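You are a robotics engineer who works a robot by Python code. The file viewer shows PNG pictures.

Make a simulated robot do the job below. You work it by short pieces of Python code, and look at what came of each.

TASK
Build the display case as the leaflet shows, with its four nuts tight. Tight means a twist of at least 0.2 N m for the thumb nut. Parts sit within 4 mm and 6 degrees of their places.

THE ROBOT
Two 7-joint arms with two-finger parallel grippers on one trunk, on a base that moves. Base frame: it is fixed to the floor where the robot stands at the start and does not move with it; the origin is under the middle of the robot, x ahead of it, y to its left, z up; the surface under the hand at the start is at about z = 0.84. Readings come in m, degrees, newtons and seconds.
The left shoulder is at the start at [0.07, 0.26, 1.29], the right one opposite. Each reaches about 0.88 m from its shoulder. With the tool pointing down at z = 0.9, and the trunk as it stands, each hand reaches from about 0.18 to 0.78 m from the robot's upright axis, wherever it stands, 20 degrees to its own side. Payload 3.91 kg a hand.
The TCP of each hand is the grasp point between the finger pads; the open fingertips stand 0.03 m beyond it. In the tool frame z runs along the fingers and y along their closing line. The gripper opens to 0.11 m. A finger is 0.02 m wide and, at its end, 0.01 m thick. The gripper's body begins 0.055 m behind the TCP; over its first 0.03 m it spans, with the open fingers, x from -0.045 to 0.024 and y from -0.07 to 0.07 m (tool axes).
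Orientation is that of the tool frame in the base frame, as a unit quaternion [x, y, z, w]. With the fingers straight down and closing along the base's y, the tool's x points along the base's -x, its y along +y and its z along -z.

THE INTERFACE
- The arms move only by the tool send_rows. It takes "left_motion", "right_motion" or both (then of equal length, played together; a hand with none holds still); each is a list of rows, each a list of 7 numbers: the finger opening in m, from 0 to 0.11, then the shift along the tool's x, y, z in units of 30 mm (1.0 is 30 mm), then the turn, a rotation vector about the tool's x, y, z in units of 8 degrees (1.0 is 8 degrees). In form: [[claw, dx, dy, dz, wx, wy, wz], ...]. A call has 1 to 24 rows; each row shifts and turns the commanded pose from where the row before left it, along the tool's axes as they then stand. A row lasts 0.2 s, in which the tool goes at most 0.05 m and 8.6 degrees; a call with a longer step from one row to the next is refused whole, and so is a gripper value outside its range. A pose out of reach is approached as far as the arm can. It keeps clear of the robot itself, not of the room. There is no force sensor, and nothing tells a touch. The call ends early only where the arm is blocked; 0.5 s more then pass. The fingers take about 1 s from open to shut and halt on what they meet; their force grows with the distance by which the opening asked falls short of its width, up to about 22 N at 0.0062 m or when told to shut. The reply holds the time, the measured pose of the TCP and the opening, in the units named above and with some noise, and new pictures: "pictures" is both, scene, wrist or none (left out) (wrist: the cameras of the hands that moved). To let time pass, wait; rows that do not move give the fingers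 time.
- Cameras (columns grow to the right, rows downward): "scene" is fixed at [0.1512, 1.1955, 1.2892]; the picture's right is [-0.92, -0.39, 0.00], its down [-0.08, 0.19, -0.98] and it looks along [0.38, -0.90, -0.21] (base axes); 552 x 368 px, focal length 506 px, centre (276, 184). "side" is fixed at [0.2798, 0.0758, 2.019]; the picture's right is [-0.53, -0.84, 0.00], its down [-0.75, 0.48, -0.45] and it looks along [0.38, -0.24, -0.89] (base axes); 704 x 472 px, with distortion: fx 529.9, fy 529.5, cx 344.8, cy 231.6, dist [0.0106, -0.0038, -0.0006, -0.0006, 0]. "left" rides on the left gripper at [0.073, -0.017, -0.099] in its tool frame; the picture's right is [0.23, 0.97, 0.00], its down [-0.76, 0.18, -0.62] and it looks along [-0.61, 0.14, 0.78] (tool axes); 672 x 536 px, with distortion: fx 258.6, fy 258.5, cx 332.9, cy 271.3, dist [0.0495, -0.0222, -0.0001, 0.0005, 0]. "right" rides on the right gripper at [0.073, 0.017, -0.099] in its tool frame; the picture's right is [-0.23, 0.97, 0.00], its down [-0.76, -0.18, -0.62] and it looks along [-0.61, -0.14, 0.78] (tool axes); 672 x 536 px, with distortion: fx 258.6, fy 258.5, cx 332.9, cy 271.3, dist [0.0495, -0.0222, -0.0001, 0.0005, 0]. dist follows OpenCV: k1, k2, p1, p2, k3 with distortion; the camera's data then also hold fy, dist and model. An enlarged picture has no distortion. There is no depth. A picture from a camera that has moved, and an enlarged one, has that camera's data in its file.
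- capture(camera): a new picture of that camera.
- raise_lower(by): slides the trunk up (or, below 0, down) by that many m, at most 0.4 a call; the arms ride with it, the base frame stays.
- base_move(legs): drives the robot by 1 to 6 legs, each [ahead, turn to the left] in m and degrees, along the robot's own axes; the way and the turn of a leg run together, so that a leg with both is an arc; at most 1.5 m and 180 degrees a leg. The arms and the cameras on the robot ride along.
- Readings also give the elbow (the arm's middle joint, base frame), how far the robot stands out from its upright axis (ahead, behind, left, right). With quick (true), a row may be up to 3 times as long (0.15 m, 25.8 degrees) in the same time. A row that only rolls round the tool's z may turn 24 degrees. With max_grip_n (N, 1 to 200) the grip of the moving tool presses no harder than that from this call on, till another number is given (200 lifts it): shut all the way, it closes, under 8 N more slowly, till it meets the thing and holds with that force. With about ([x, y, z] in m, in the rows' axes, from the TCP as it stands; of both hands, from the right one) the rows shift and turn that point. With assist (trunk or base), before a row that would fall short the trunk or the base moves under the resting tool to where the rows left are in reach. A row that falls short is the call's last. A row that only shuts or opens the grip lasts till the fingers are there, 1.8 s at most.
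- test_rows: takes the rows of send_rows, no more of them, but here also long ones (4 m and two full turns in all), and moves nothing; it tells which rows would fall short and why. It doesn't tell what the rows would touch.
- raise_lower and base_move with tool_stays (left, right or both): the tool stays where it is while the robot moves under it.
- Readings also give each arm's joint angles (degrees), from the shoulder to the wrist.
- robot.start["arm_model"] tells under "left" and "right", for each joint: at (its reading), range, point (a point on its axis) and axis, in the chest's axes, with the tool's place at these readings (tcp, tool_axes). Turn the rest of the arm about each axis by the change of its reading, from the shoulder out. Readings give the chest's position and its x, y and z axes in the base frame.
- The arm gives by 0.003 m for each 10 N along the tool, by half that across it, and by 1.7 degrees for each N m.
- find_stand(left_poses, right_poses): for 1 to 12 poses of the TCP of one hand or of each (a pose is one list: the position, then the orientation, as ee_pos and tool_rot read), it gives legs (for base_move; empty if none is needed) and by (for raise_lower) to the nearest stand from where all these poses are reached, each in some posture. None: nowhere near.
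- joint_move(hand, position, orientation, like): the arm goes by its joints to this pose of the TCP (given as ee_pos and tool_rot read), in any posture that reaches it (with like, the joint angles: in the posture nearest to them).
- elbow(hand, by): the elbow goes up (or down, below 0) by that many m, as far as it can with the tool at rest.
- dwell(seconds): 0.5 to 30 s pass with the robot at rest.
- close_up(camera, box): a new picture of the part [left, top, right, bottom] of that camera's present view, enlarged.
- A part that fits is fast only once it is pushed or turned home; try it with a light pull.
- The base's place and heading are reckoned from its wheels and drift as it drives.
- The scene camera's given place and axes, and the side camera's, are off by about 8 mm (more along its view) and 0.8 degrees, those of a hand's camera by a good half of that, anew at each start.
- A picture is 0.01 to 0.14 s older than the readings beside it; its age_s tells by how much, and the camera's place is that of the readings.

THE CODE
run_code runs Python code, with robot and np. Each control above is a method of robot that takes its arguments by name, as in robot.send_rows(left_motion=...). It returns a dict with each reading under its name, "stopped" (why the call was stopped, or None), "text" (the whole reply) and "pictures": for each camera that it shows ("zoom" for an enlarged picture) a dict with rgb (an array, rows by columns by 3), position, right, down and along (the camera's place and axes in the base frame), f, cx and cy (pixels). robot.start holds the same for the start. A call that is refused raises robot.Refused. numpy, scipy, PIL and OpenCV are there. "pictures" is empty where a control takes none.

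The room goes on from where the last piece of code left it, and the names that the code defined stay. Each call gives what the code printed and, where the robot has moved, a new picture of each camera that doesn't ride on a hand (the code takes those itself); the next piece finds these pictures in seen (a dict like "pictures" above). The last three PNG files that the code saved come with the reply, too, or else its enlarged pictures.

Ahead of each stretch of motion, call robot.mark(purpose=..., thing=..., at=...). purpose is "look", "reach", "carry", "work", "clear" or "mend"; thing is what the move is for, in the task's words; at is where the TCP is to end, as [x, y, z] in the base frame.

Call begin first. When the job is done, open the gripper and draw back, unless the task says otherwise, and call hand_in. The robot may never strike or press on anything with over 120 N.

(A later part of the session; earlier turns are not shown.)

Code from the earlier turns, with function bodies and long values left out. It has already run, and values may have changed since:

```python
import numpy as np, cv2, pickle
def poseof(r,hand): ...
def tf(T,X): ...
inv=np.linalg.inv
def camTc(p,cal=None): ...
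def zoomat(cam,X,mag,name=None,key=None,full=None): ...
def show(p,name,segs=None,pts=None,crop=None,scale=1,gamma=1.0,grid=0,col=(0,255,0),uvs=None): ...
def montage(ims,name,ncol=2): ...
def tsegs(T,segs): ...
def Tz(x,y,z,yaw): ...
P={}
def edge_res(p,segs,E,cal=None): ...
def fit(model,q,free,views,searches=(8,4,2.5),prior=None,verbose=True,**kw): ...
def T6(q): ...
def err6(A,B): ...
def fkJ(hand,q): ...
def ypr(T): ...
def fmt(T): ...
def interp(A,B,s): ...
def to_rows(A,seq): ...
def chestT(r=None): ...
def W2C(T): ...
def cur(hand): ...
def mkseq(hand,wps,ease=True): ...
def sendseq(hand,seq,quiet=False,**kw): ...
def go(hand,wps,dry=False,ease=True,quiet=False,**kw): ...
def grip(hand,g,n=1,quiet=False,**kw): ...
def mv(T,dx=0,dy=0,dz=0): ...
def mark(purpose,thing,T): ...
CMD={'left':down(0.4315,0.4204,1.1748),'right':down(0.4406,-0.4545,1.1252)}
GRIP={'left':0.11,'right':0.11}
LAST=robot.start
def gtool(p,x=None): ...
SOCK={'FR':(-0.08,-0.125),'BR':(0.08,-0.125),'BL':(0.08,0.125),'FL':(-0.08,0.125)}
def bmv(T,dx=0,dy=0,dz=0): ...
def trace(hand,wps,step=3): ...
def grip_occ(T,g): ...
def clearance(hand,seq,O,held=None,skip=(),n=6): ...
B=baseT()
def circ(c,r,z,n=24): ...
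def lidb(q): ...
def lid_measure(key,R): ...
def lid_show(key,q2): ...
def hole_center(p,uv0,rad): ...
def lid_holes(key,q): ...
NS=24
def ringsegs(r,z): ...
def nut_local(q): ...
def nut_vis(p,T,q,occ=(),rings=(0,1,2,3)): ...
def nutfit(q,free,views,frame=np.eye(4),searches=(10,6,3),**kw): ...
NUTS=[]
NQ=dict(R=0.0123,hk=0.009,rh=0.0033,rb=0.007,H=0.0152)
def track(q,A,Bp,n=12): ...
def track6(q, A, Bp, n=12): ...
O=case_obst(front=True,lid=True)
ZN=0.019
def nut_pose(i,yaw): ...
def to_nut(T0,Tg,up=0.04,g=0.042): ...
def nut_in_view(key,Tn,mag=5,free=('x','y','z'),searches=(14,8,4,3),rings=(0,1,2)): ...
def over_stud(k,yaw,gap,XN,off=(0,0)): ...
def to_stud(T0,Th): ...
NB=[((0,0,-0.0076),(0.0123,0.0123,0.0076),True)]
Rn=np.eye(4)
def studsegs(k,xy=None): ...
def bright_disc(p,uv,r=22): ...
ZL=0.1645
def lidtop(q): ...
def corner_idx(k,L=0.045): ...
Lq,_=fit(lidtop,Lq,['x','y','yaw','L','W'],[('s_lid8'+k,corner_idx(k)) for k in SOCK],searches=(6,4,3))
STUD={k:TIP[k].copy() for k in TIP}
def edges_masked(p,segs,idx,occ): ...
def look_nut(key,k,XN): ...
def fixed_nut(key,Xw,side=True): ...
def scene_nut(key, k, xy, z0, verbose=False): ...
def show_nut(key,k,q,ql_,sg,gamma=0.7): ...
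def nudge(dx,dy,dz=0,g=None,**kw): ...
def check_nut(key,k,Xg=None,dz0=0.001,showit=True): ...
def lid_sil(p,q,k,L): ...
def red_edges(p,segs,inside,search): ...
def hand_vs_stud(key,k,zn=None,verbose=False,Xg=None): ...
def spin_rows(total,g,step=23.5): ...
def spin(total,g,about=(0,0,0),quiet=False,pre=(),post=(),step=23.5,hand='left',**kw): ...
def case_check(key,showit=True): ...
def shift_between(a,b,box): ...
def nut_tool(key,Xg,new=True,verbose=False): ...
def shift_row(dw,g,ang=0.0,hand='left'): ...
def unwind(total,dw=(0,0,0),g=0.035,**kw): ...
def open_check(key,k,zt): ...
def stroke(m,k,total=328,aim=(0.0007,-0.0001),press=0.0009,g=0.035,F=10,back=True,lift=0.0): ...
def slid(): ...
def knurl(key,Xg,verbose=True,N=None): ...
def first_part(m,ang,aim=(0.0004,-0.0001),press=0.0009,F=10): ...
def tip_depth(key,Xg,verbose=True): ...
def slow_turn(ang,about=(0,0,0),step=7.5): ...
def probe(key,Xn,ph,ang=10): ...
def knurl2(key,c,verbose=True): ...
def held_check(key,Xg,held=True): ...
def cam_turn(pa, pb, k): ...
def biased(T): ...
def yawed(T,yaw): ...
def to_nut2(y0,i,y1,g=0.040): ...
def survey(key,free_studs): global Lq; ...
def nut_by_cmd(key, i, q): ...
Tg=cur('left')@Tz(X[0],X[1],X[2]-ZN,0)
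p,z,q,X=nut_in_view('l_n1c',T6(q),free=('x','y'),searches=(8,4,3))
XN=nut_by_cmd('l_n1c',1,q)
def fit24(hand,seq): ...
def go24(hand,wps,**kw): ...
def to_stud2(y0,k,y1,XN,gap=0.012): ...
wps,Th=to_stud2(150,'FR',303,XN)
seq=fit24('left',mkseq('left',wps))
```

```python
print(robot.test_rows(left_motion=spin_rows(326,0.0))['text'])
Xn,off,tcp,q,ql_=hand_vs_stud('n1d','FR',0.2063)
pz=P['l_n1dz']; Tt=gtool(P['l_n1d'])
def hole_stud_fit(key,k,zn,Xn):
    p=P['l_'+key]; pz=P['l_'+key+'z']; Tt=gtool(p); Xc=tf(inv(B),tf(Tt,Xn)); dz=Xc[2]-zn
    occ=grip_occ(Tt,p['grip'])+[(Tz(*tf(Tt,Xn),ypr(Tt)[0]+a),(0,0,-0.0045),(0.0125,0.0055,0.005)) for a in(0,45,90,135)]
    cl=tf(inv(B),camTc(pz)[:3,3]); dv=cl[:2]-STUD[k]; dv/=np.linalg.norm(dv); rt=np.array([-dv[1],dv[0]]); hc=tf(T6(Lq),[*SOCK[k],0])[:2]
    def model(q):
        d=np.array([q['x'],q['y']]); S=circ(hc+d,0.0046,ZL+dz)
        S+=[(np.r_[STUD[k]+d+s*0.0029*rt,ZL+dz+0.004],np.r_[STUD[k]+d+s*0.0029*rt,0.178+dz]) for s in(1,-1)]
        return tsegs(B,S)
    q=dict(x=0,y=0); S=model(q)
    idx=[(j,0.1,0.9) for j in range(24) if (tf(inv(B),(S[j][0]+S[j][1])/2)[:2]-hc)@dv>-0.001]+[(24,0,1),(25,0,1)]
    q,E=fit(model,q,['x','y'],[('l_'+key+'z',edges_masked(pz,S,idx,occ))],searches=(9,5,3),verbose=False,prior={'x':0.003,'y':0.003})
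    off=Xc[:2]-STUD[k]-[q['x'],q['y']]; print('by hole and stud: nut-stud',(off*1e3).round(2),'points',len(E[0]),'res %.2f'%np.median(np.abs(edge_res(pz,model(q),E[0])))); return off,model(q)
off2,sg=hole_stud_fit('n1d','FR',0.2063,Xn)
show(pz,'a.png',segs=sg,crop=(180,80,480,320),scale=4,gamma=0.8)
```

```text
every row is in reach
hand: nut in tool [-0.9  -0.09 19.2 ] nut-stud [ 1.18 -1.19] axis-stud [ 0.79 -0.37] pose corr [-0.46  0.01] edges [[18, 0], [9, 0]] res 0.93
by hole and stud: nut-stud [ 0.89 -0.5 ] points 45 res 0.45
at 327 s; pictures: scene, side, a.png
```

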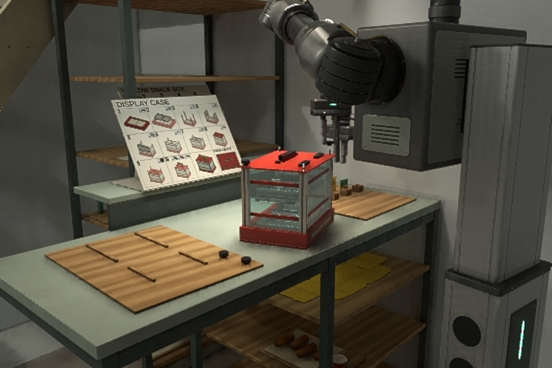

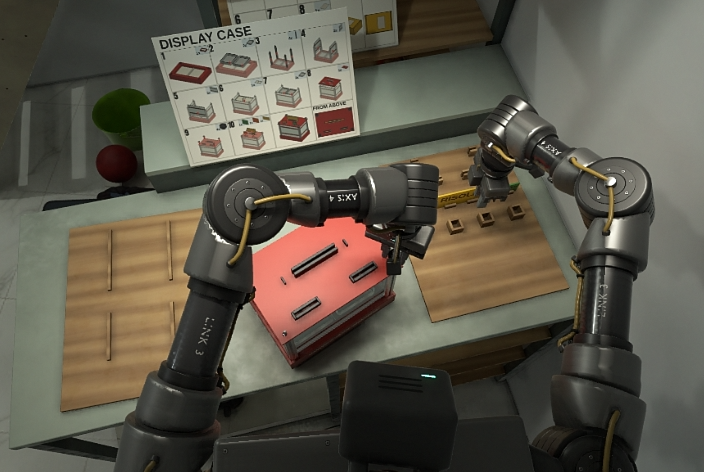

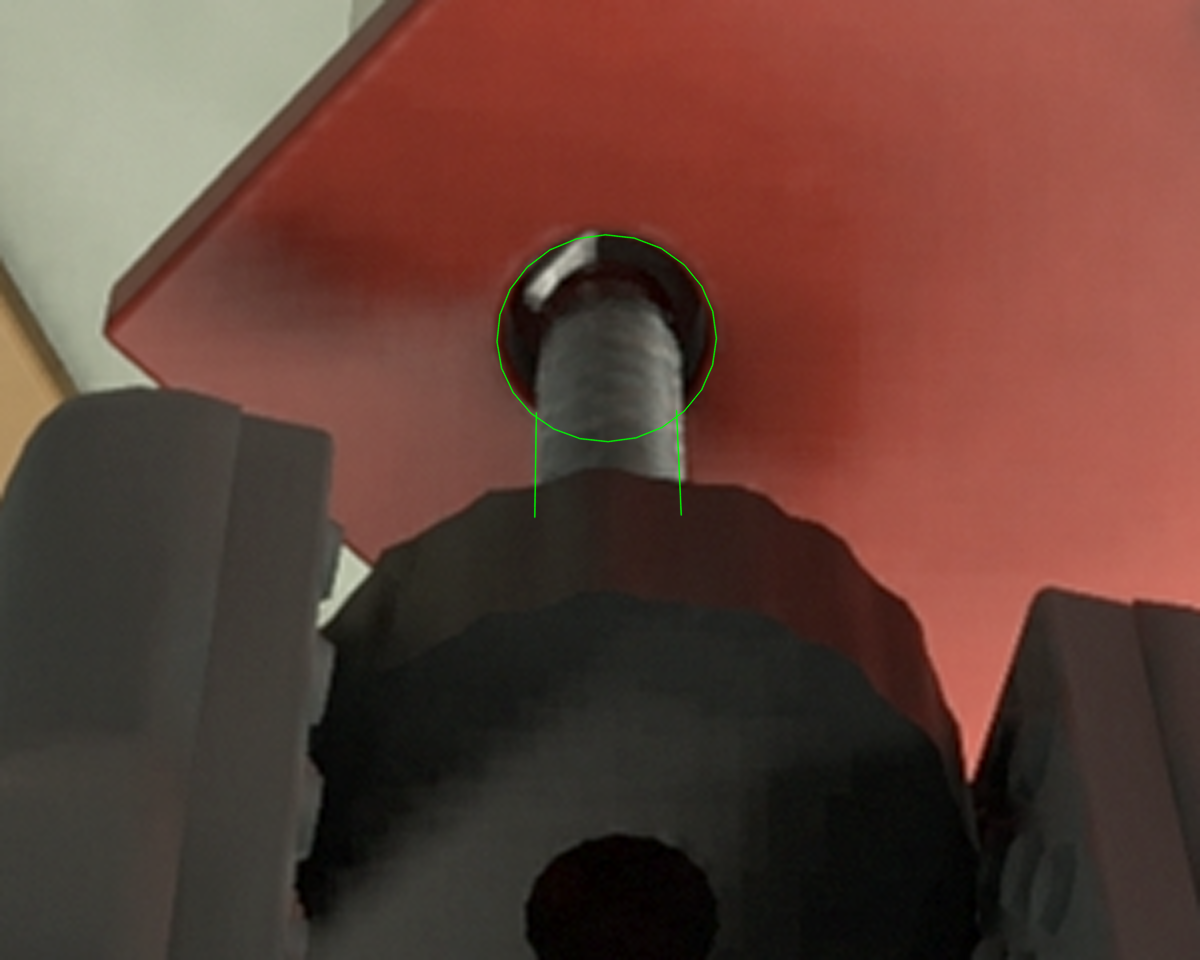

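```python
def scene_nut2(key,k,xy,z0):
    # as scene_nut, with several starts in height; the best-matching one is kept
    p=P['l_'+key]; occ=[(T,c,np.array(h)+0.0005) for T,c,h in grip_occ(gtool(p),p['grip'])]
    pc=P['c_'+key]; dv=tf(inv(B),camTc(pc)[:3,3])[:2]-np.array(xy); dv/=np.linalg.norm(dv); rt=np.array([-dv[1],dv[0]])
    Tq=lambda q:B@Tz(xy[0]+q['s']*rt[0],xy[1]+q['s']*rt[1],q['z'],0)
    def model(q):
        S=nut_local(q); S=S+[(np.r_[sg*q['rb']*rt,-q['hk']-0.003],np.r_[sg*q['rb']*rt,-q['H']+0.0005]) for sg in(1,-1)]+[(np.r_[sg*q['R']*rt,-0.0005],np.r_[sg*q['R']*rt,-q['hk']+0.0005]) for sg in(1,-1)]
        return tsegs(Tq(q),S)
    best=None
    for dz in(-0.0015,-0.0005,0.0005,0.0015):
        q=dict(NQ,s=0.0,z=z0+dz); idx=nut_vis(pc,Tq(q),q,occ,rings=(0,1,3))+edges_masked(pc,model(q),[(4*NS+j,0.1,0.9) for j in range(4)],occ)
        q,E=fit(model,q,['s','z'],[('c_'+key,idx)],searches=(7,4,3),verbose=False,prior={'s':0.003}); sc=np.exp(-(edge_res(pc,model(q),E[0])/0.8)**2).sum()
        if best is None or sc>best[0]: best=(sc,q)
    q=best[1]; s=(np.array(xy)-STUD[k])@rt+q['s']
    print('scene: nut-stud along',rt.round(2),'%.2f mm; top z %.4f, gap to lid %.1f mm (score %d)'%(s*1e3,q['z'],(q['z']-NQ['H']-ZL)*1e3,best[0]))
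    return s,rt,q['z'],model(q)
scene_nut=scene_nut2
print(scene_nut('n1d','FR',STUD['FR']+[0.0008,-0.0006],0.2065)[2])
Tc=bmv(cur('left'),-0.0008,0.0006,0)
sendseq('left',[(W2C(mv(Tc,dz=-d)),0.0) for d in(0.002,0.0055,0.008,0.0093)])
m=check_nut('n1e','FR',dz0=0.0003); off2,sg=hole_stud_fit('n1e','FR',m['zn'],m['Xn'])
```

```text
scene: nut-stud along [-0.97 -0.26] -0.33 mm; top z 0.2061, gap to lid 26.4 mm (score 55)
0.20605298254866358
t=327.8 left at [ 0.5797 -0.2362  1.1005] ypr [-57.2    0.1   -0.05] | off cmd mm [-2.3 -2.8 -1.9] deg [-0.05 -0.1  -0.2 ] grip 0.0236
   q [112.6, -14.6, -107.2, 82.3, -69.8, 24.6, 159.1] elbow(t) [0.602 0.197 1.421] chest z 1.2917
scene: nut-stud along [-0.97 -0.26] 0.32 mm; top z 0.1963, gap to lid 16.6 mm (score 56)
hand: nut in tool [-0.9  -0.09 19.2 ] nut-stud [-0.17  0.34] axis-stud [-0.55  1.16] pose corr [-0.8   0.65] edges [[15, 1], [6, 0]] res 0.42
   hand along scene right 0.07; nut top by hand 0.1955
by hole and stud: nut-stud [0.14 0.47] points 40 res 0.52
at 328 s; pictures: scene, side, a.png
```

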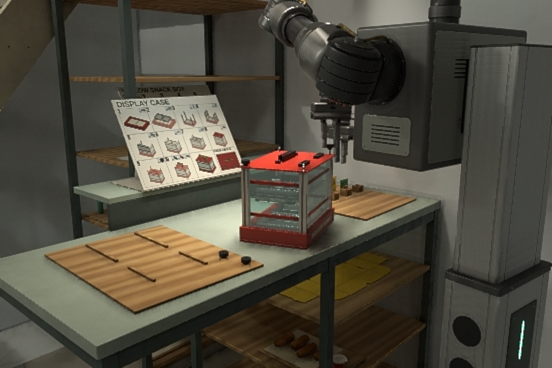

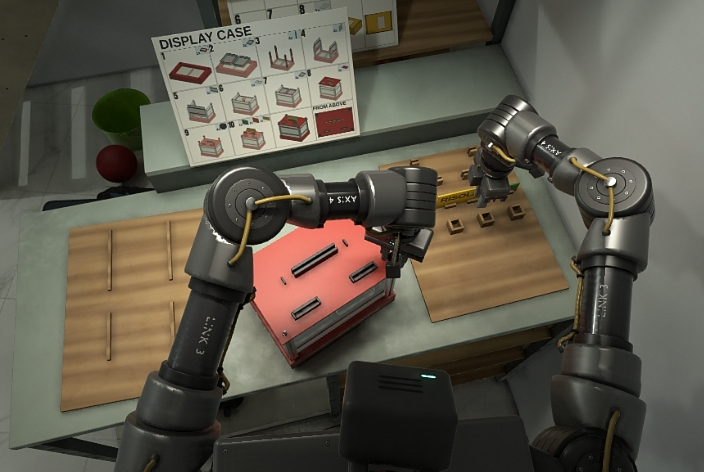

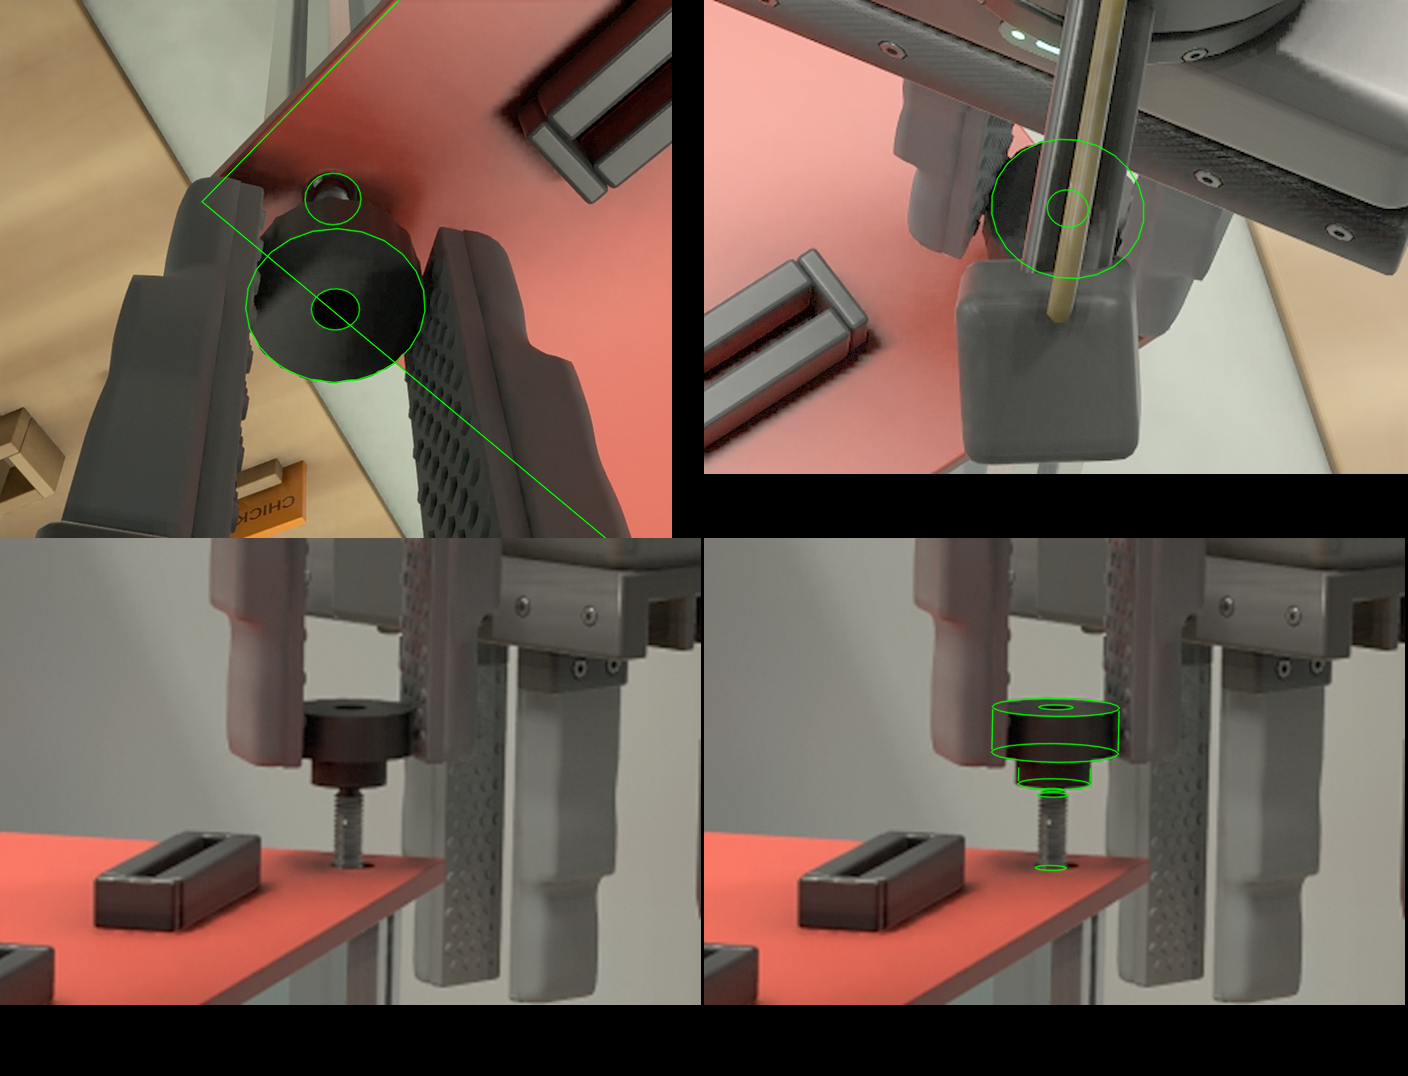

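```python
Tc=bmv(cur('left'),0,-0.0003,0)
sendseq('left',[(W2C(mv(Tc,dz=-d)),0.0) for d in(0.001,0.0025,0.005,0.008,0.011,0.013,0.0143)])
m=check_nut('n1f','FR',dz0=0); Xn,ph=held_check('n1f',m['Xn']); tip_depth('n1f',Xn)
print(LAST["left joints allow a turn about the tool's z of"]); print(robot.test_rows(left_motion=spin_rows(326,0.0),about=[float(Xn[0]),0,0])['text'])
```

```text
t=329.5 left at [ 0.5805 -0.2378  1.0893] ypr [-57.2    0.2   -0.11] | off cmd mm [-1.5 -4.1  1.2] deg [-0.11 -0.2  -0.2 ] grip 0.0234
   q [111.2, -14.8, -107.8, 82.2, -69.4, 23.2, 159.2] elbow(t) [0.602 0.196 1.412] chest z 1.2918
scene: nut-stud along [-0.97 -0.26] 1.03 mm; top z 0.1841, gap to lid 4.4 mm (score 56)
hand: nut in tool [-0.86 -0.14 19.2 ] nut-stud [-1.36 -0.  ] axis-stud [-1.69  0.81] pose corr [-1.45  1.43] edges [[2, 6], [3, 3]] res 0.08
   hand along scene right 1.32; nut top by hand 0.1845
n1f nut in tool [-0.86 -0.11 19.2 ] amp 0.128 phase 4.4 res 0.055 pts 326
   yaw lag -0.20 off [-1.5 -4.1  1.2] grip 0.0234 q7 159.2
n1f tip below nut top 3.79 mm, sideways 0.02, score 44
[120.0, -10.0]
every row is in reach
at 330 s; pictures: scene, side, a.png
```

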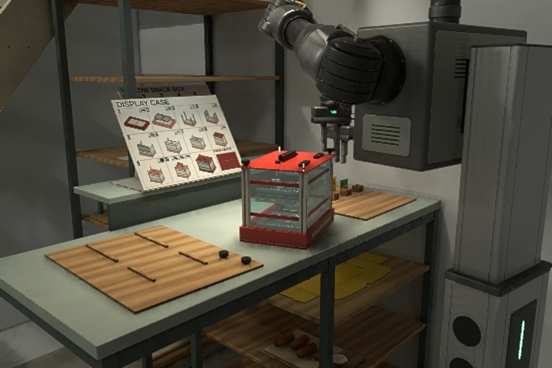

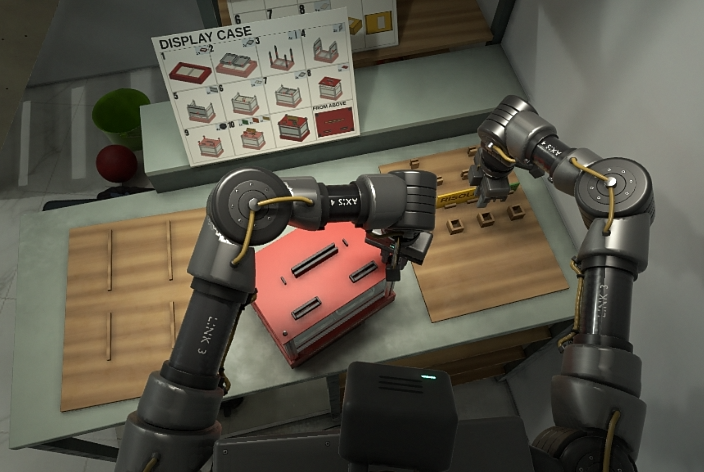

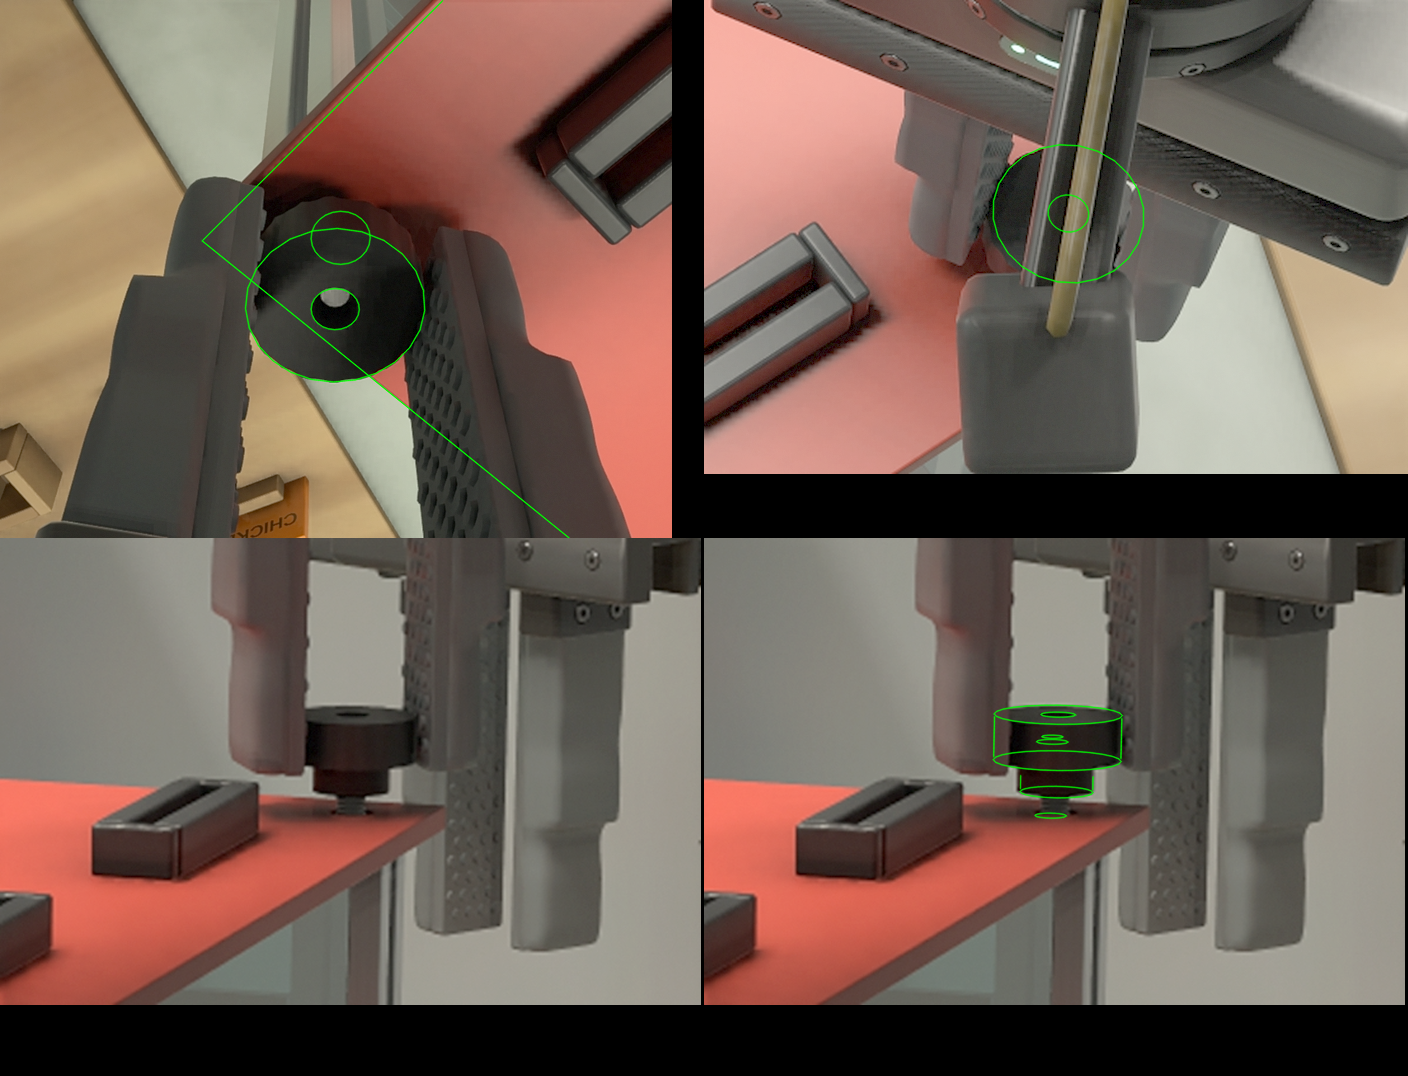

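```python
mark('work','thumb nut',cur('left')); ab=(float(Xn[0]),0,0)
spin(102,0.0,about=ab,pre=[shift_row(B[:3,:3]@[0.0009,0,0],0.0,8)])
print(LAST["left joints allow a turn about the tool's z of"]); print(robot.test_rows(left_motion=spin_rows(216,0.0),about=list(ab))['text'])
Xn,ph=held_check('n1g',Xn); tip_depth('n1g',Xn); show(P['l_n1gn'],'a.png',gamma=0.6)
```

```text
t=331.5 left at [ 0.5818 -0.238   1.089 ] ypr [-166.9     0.23    0.03] | off cmd mm [-2.4 -3.8  0.9] deg [-0.03  0.23  0.1 ] grip 0.0228
   q [119.7, -17.3, -120.4, 85.2, -51.9, 31.4, 57.0] elbow(t) [0.581 0.186 1.45 ] chest z 1.2891
[50.0, -130.0]
every row is in reach
n1g nut in tool [-0.41  0.01 19.2 ] amp 0.131 phase 17.0 res 0.061 pts 313
   yaw lag 0.10 off [-2.4 -3.8  0.9] grip 0.0228 q7 57.0
n1g tip below nut top 3.42 mm, sideways -0.04, score 15
at 332 s; pictures: scene, side, a.png
```

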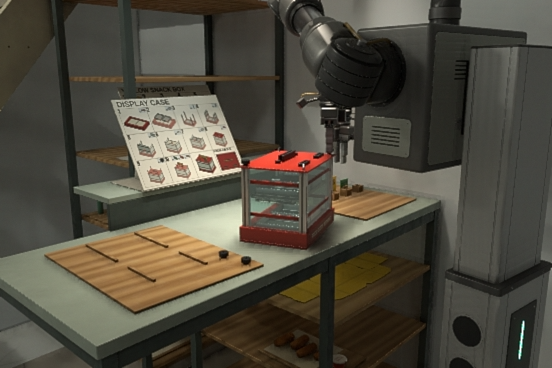

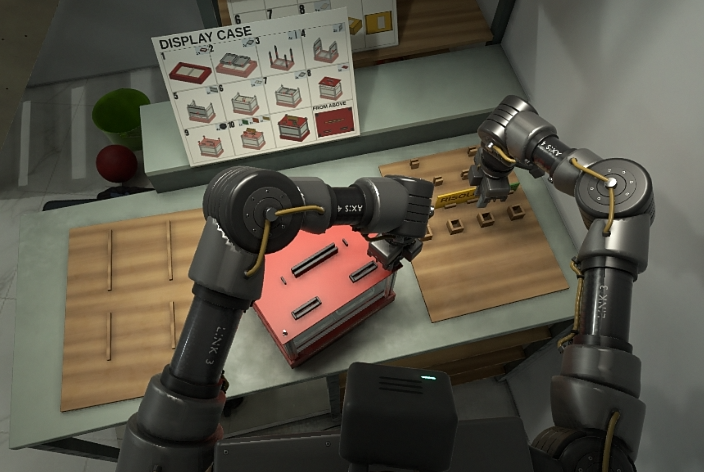

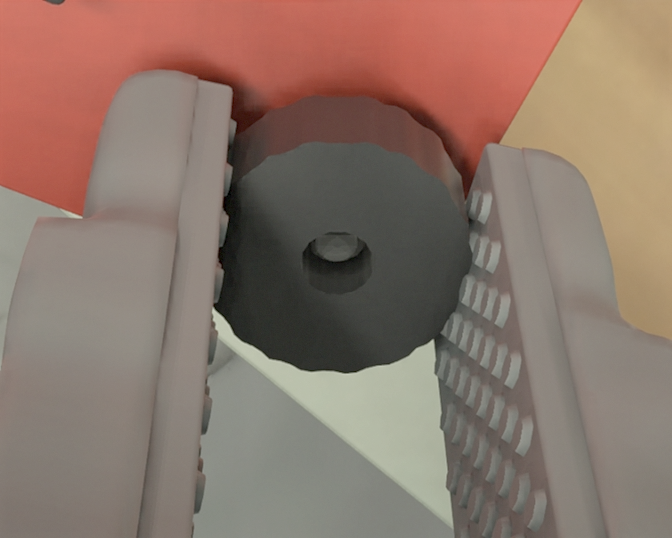

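```python
ab=(float(Xn[0]),0,0)
spin(90,0.0,about=ab)
print(LAST["left joints allow a turn about the tool's z of"]); print(robot.test_rows(left_motion=spin_rows(128,0.0),about=list(ab))['text'])
Xn,ph=held_check('n1h',Xn); tip_depth('n1h',Xn); slid(); show(P['l_n1hn'],'a.png',gamma=0.6)
```

```text
t=333.0 left at [ 0.5818 -0.2384  1.0882] ypr [103.01  -0.18   0.14] | off cmd mm [-2.1 -3.7  0.1] deg [-0.14 -0.18  0.01] grip 0.0228
   q [120.0, -17.9, -121.2, 85.2, -50.9, 31.4, -32.5] elbow(t) [0.579 0.186 1.453] chest z 1.2905
[40.0, -220.0]
every row is in reach
n1h nut in tool [-0.39 -0.01 19.2 ] amp 0.137 phase 17.7 res 0.067 pts 314
   yaw lag 0.01 off [-2.1 -3.7  0.1] grip 0.0228 q7 -32.5
n1h tip below nut top 3.27 mm, sideways 0.06, score 37
base shift, scene px (0.62 mm): (array([ 0.07, -0.14]), 0.998) (array([ 0.13, -0.01]), 0.993)
at 333 s; pictures: scene, side, a.png
```

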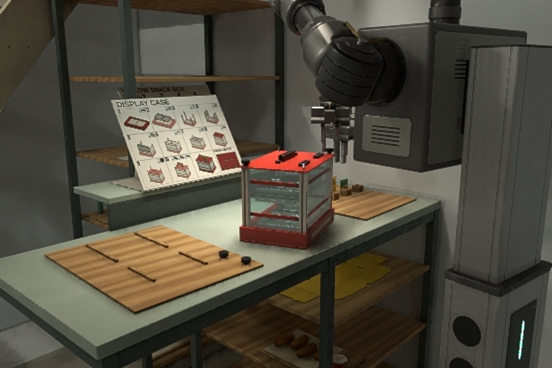

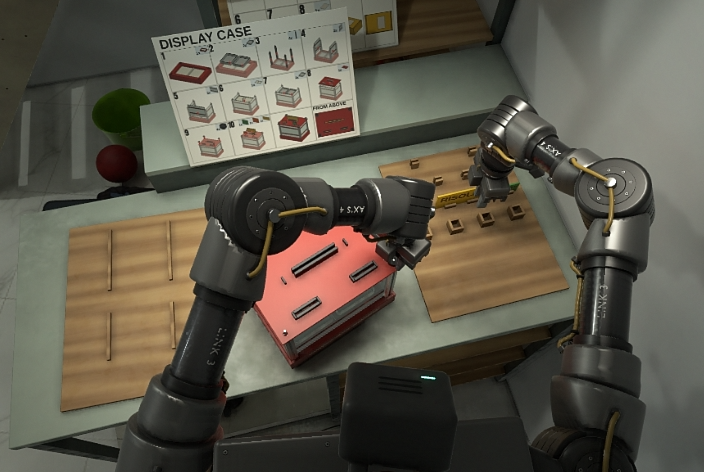

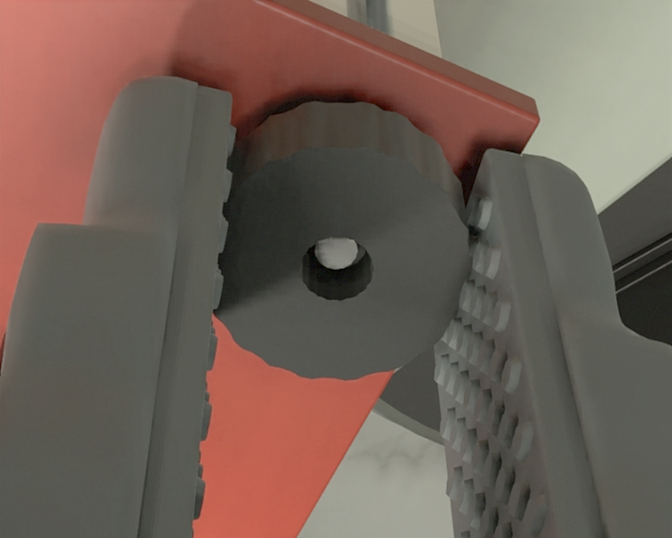

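```python
def unwind2(total,dw=(0,0,0),g=0.034,lift=0.0,**kw):
    if lift==0: return spin(-(total-8),g,pre=[shift_row(dw,g,-8)],**kw)
    return spin(-(total-16),g,pre=[shift_row(np.array(dw)+[0,0,lift],g,-8)],post=[[g,0,0,lift/0.03,0,0,-1.0]],**kw)
spin(130,0.0,about=ab,post=[[0.034,0,0,0,0,0,0]])
# put the tool's axis on the nut's, and take off the press
dw=cur('left')[:3,:3]@[ab[0],0,0]+[0,0,0.0009]
unwind2(330,dw,lift=0.007)
def open_check2(key,k,showit=True):
    zt=cur('left')[2,3]+ZB-(B[2,3]+0.1802+DEPTH); Xn,ph=held_check(key,np.array([0,0,zt]),held=False); d=tip_depth(key,Xn)
    w=(inv(B)@cur('left'))[:3,:3]@[Xn[0],Xn[1],0]; print('   nut from the axis, case frame',(w[:2]*1e3).round(2),'nut top in tool %.1f'%(zt*1e3))
    if showit:
        b=zoomat('scene',tf(B,[*STUD[k],0.178]),12); montage([show(P['l_'+key+'n'],None,gamma=0.6),show(b,None,gamma=0.7,scale=1.27)],'a.png')
    return Xn,w,d
ZB=-0.0008; DEPTH=0.0029
Xn,w,DEPTH=open_check2('n1i','FR'); slid()
```

```text
t=335.2 left at [ 0.5834 -0.2387  1.0882] ypr [-26.71  -0.06   0.25] | off cmd mm [-0.1 -4.6  0.1] deg [-0.2   0.16  0.29] grip 0.0334
   q [122.6, -19.0, -125.7, 86.5, -43.9, 33.2, -158.9] elbow(t) [0.567 0.176 1.463] chest z 1.2932
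t=339.2 left at [ 0.5839 -0.2362  1.0891] ypr [-56.68   0.1   -0.05] | off cmd mm [ 0.1 -1.9  0.1] deg [-0.05 -0.1   0.32] grip 0.0334
   q [109.5, -14.4, -105.6, 81.1, -72.5, 21.7, 157.8] elbow(t) [0.608 0.198 1.408] chest z 1.2931
n1i nut in tool [ 0.57 -2.11 19.8 ] amp 0.138 phase 4.7 res 0.060 pts 465
   yaw lag 0.32 off [ 0.1 -1.9  0.1] grip 0.0334 q7 157.8
n1i tip below nut top 2.76 mm, sideways -0.05, score 74
   nut from the axis, case frame [-2.1 -0.6] nut top in tool 19.8
base shift, scene px (0.62 mm): (array([ 0.03, -0.15]), 0.998) (array([ 0.08, -0.15]), 0.992)
at 339 s; pictures: scene, side, a.png
```

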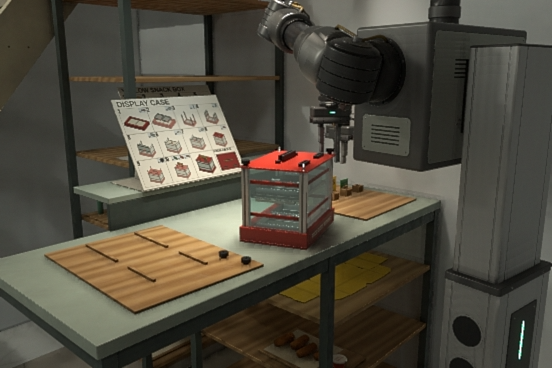

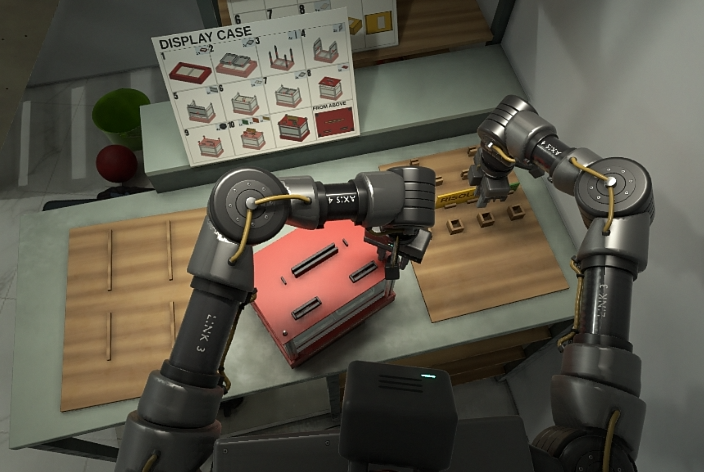

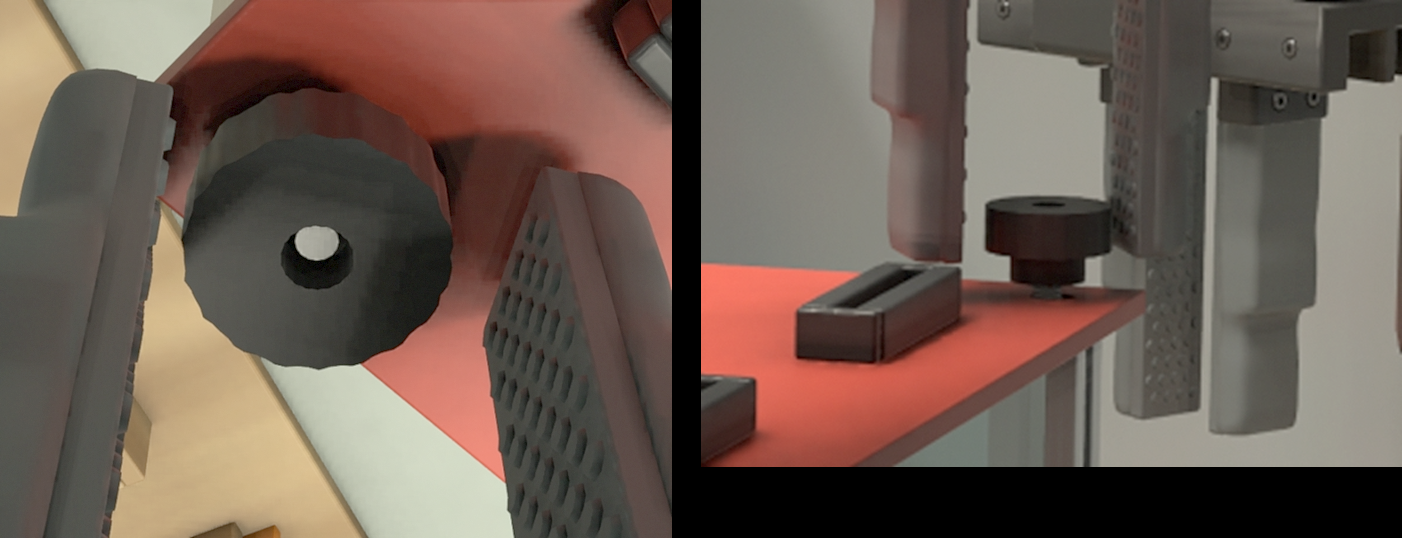

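```python
def stroke2(total=330,back=330,press=0.0009,g=0.034,lift=0.0,dw=(0,0,0),F=200):
    spin(total-8,0.0,pre=[[0.0,0,0,0,0,0,0],shift_row([0,0,-press],0.0,8)],post=[[g,0,0,0,0,0,0]],max_grip_n=F,quiet=True)
    e=err6(poseof(LAST,'left'),CMD['left']); print('end of stroke: off',(e[:3]*1e3).round(1),'q7',LAST['left_joint angles'][6])
    unwind2(back,dw,g=g,lift=lift,quiet=True)
for i in(1,2):
    stroke2(lift=0.007); DEPTH-=0.0009; Xn,w,DEPTH=open_check2('n1j%d'%i,'FR'); slid()
    if np.linalg.norm(w)>0.0032: print('far off'); break
```

```text
end of stroke: off [-1.2 -5.3 -1.2] q7 -159.6
n1j1 nut in tool [ 1.19 -0.59 19.94] amp 0.134 phase 11.0 res 0.059 pts 468
   yaw lag 0.16 off [-1.8 -5.3  0.1] grip 0.0333 q7 157.4
n1j1 tip below nut top 1.83 mm, sideways -0.02, score 76
   nut from the axis, case frame [-1.12  0.72] nut top in tool 19.9
base shift, scene px (0.62 mm): (array([ 0.08, -0.16]), 0.998) (array([ 0.1 , -0.17]), 0.991)
end of stroke: off [-0.9 -3.6 -0.8] q7 -159.9
n1j2 nut in tool [ 1.6  -1.   19.97] amp 0.148 phase 16.3 res 0.041 pts 463
   yaw lag 0.22 off [-1.  -4.1  0.4] grip 0.034 q7 157.2
n1j2 tip below nut top 1.14 mm, sideways -0.03, score 105
   nut from the axis, case frame [-1.69  0.86] nut top in tool 20.0
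base shift, scene px (0.62 mm): (array([ 0.09, -0.15]), 0.998) (array([ 0.09, -0.18]), 0.991)
at 356 s; pictures: scene, side, a.png
```

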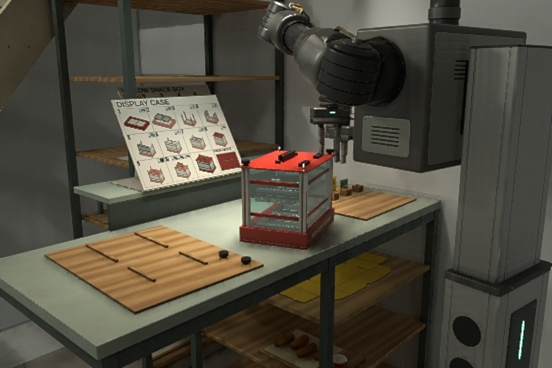

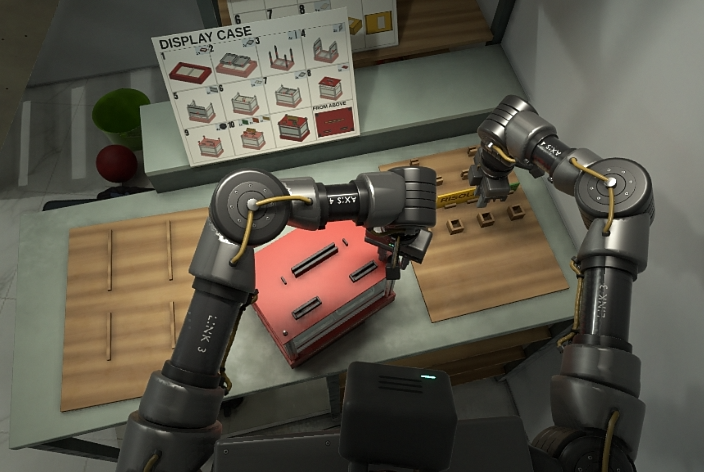

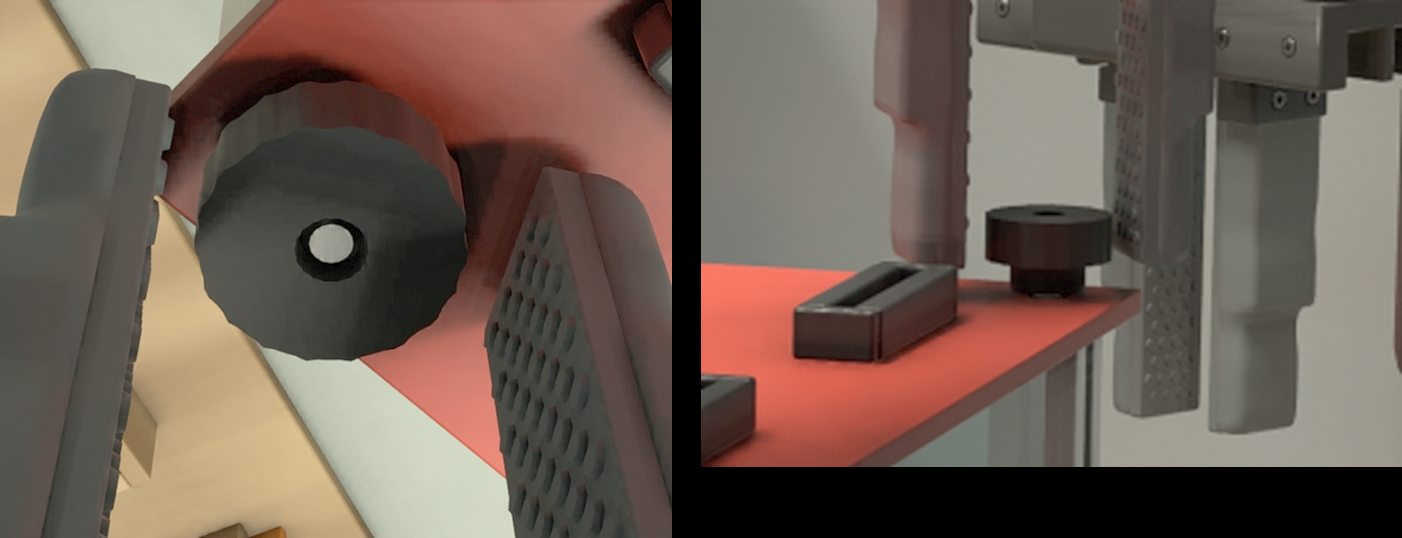

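```python
def recentre(w,f=0.75,g=None):
    g=GRIP['left'] if g is None else g; spin(0,g,pre=[shift_row(B[:3,:3]@[f*w[0],f*w[1],0],g)],quiet=True)
recentre(np.array([-0.0015,0.0007]))
stroke2(back=250,lift=0.007); DEPTH=0.0001; Xn,w,DEPTH=open_check2('n1j3','FR'); slid(); print(fmt(cur('left')))
```

```text
end of stroke: off [-1.8 -4.3 -1.7] q7 -158.2
n1j3 nut in tool [-0.18  0.26 19.9 ] amp 0.140 phase 3.5 res 0.053 pts 468
   yaw lag 0.10 off [-1.3 -2.7 -1.6] grip 0.0343 q7 78.6
n1j3 tip below nut top 0.22 mm, sideways 0.03, score 54
   nut from the axis, case frame [ 0.03 -0.31] nut top in tool 19.9
base shift, scene px (0.62 mm): (array([ 0.07, -0.14]), 0.998) (array([ 0.18, -0.23]), 0.992)
[ 0.5827 -0.2339  1.0863] ypr [-137.   -0.   -0.]
at 364 s; pictures: scene, side, a.png
```

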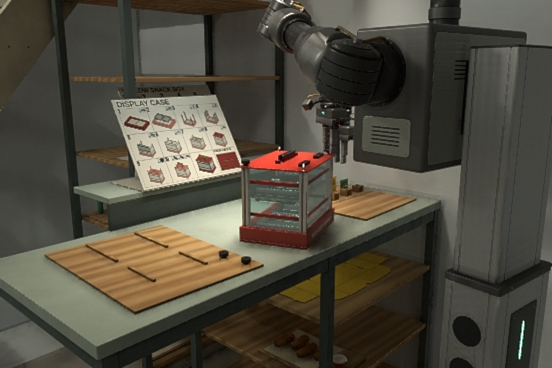

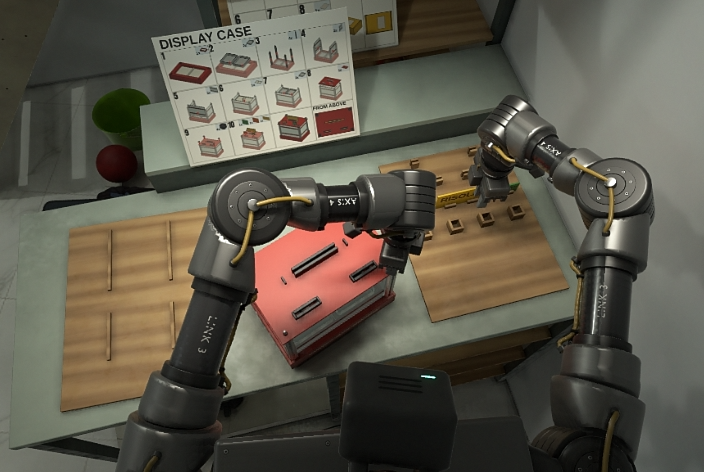

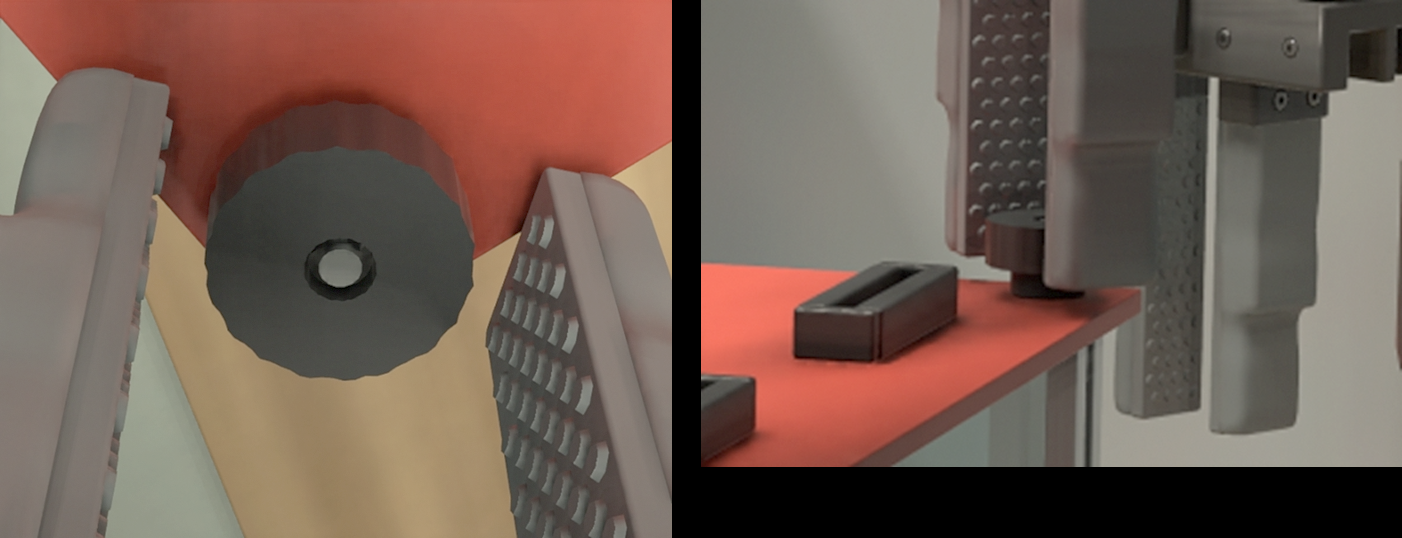

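```python
def lag():
    l=LAST; Tj=chestT(l)@fkJ('left',l['left_joint angles'])[0]; return np.degrees(err6(Tj,CMD['left'])[5]),np.degrees(err6(poseof(l,'left'),CMD['left'])[5])
ph0=knurl2('n1j3',Xn)[1]
spin(132,0.0,pre=[[0.0,0,0,0,0,0,0],shift_row([0,0,-0.0005],0.0,8)],max_grip_n=200,quiet=True)
Xn,ph=held_check('n1k0',Xn); print('slip %.1f'%((ph0-ph+4)%20-4),'lag',np.round(lag(),2)); tip_depth('n1k0',Xn); slid()
show(P['l_n1k0n'],'a.png',gamma=0.6)
```

```text
n1j3 nut in tool [-0.18  0.26 19.9 ] amp 0.140 phase 3.5 res 0.053 pts 468
n1k0 nut in tool [ 0.91 -0.03 19.9 ] amp 0.153 phase 12.7 res 0.044 pts 316
   yaw lag -0.19 off [-1.  -3.4 -0.5] grip 0.0227 q7 -53.3
slip 10.8 lag [-0.08 -0.19]
n1k0 tip below nut top -0.05 mm, sideways 0.00, score 126
base shift, scene px (0.62 mm): (array([ 0.03, -0.16]), 0.998) (array([ 0.26, -0.26]), 0.987)
at 367 s; pictures: scene, side, a.png
```

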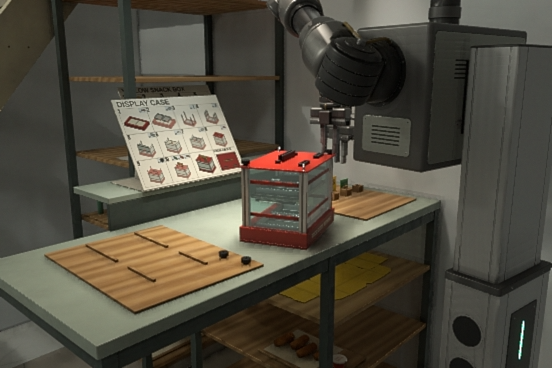

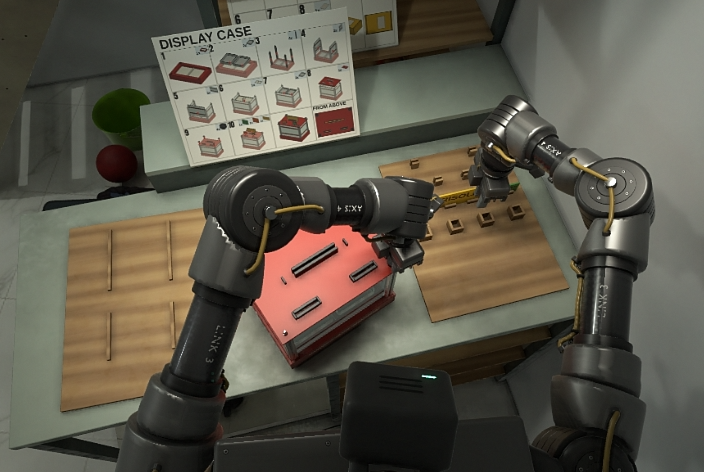

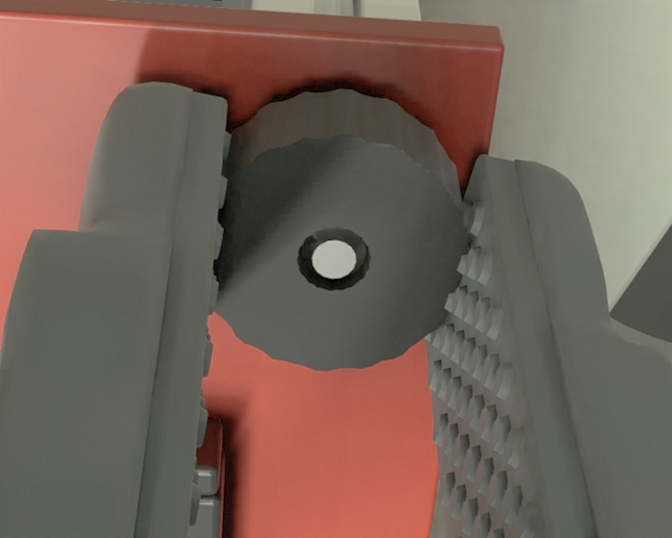

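```python
def probe(key,Xn,ph,ang=15):
    slow_turn(ang,about=(0,0,0)); Xn,p2=held_check(key,Xn); slip=(ph-p2+3)%20-3; lg=lag(); print('   turned %g, slip %.1f, nut went %.1f, lag %.2f %.2f'%(ang,slip,ang-slip,*lg)); return Xn,p2,slip,np.mean(lg)
Xn,ph,sl,lg=probe('n1k1',Xn,ph,30); tip_depth('n1k1',Xn); slid()
show(P['l_n1k1n'],'a.png',gamma=0.6)
```

```text
n1k1 nut in tool [ 0.75 -0.03 19.9 ] amp 0.152 phase 11.6 res 0.056 pts 306
   yaw lag 0.37 off [-1.  -3.8 -0.6] grip 0.0224 q7 -82.3
   turned 30, slip 1.1, nut went 28.9, lag 0.45 0.37
n1k1 tip below nut top -0.11 mm, sideways 0.00, score 161
base shift, scene px (0.62 mm): (array([-0.01, -0.07]), 0.997) (array([ 0.15, -0.17]), 0.992)
at 368 s; pictures: scene, side, a.png
```

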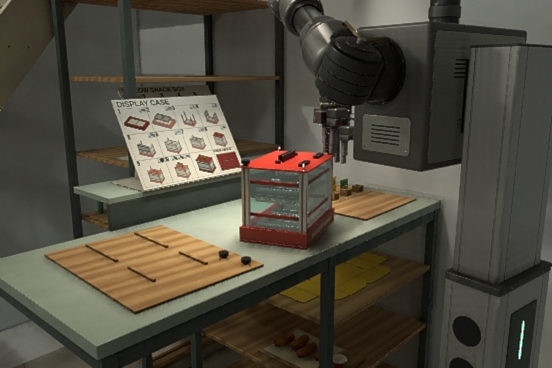

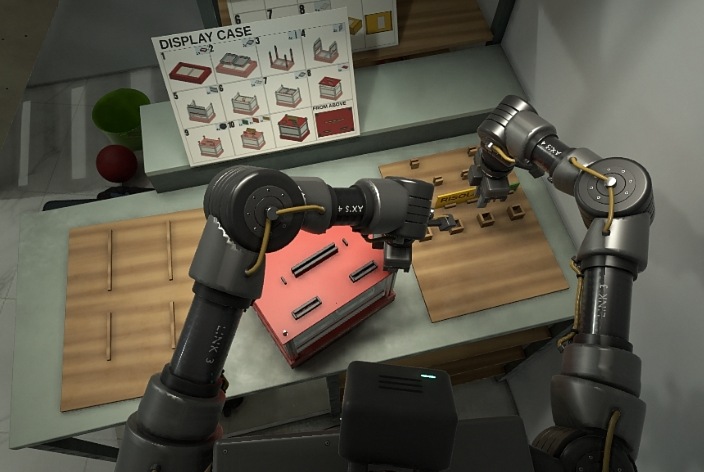

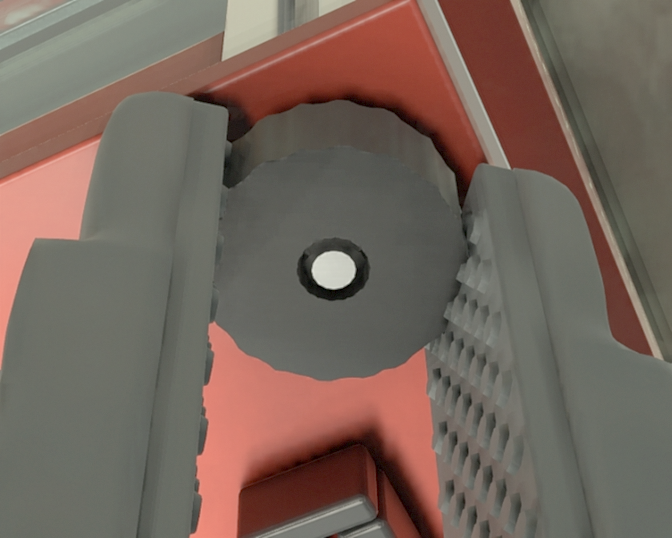

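```python
Xn,ph,sl,lg=probe('n1k2',Xn,ph,16); tip_depth('n1k2',Xn); slid()
show(P['l_n1k2n'],'a.png',gamma=0.6)
```

```text
n1k2 nut in tool [ 0.47 -0.02 19.9 ] amp 0.155 phase 9.4 res 0.045 pts 314
   yaw lag 0.70 off [-0.8 -3.8 -2.1] grip 0.0226 q7 -98.3
   turned 16, slip 2.2, nut went 13.8, lag 0.67 0.70
n1k2 tip below nut top -0.10 mm, sideways 0.02, score 190
base shift, scene px (0.62 mm): (array([-0.01, -0.09]), 0.997) (array([ 0.19, -0.27]), 0.992)
at 370 s; pictures: scene, side, a.png
```

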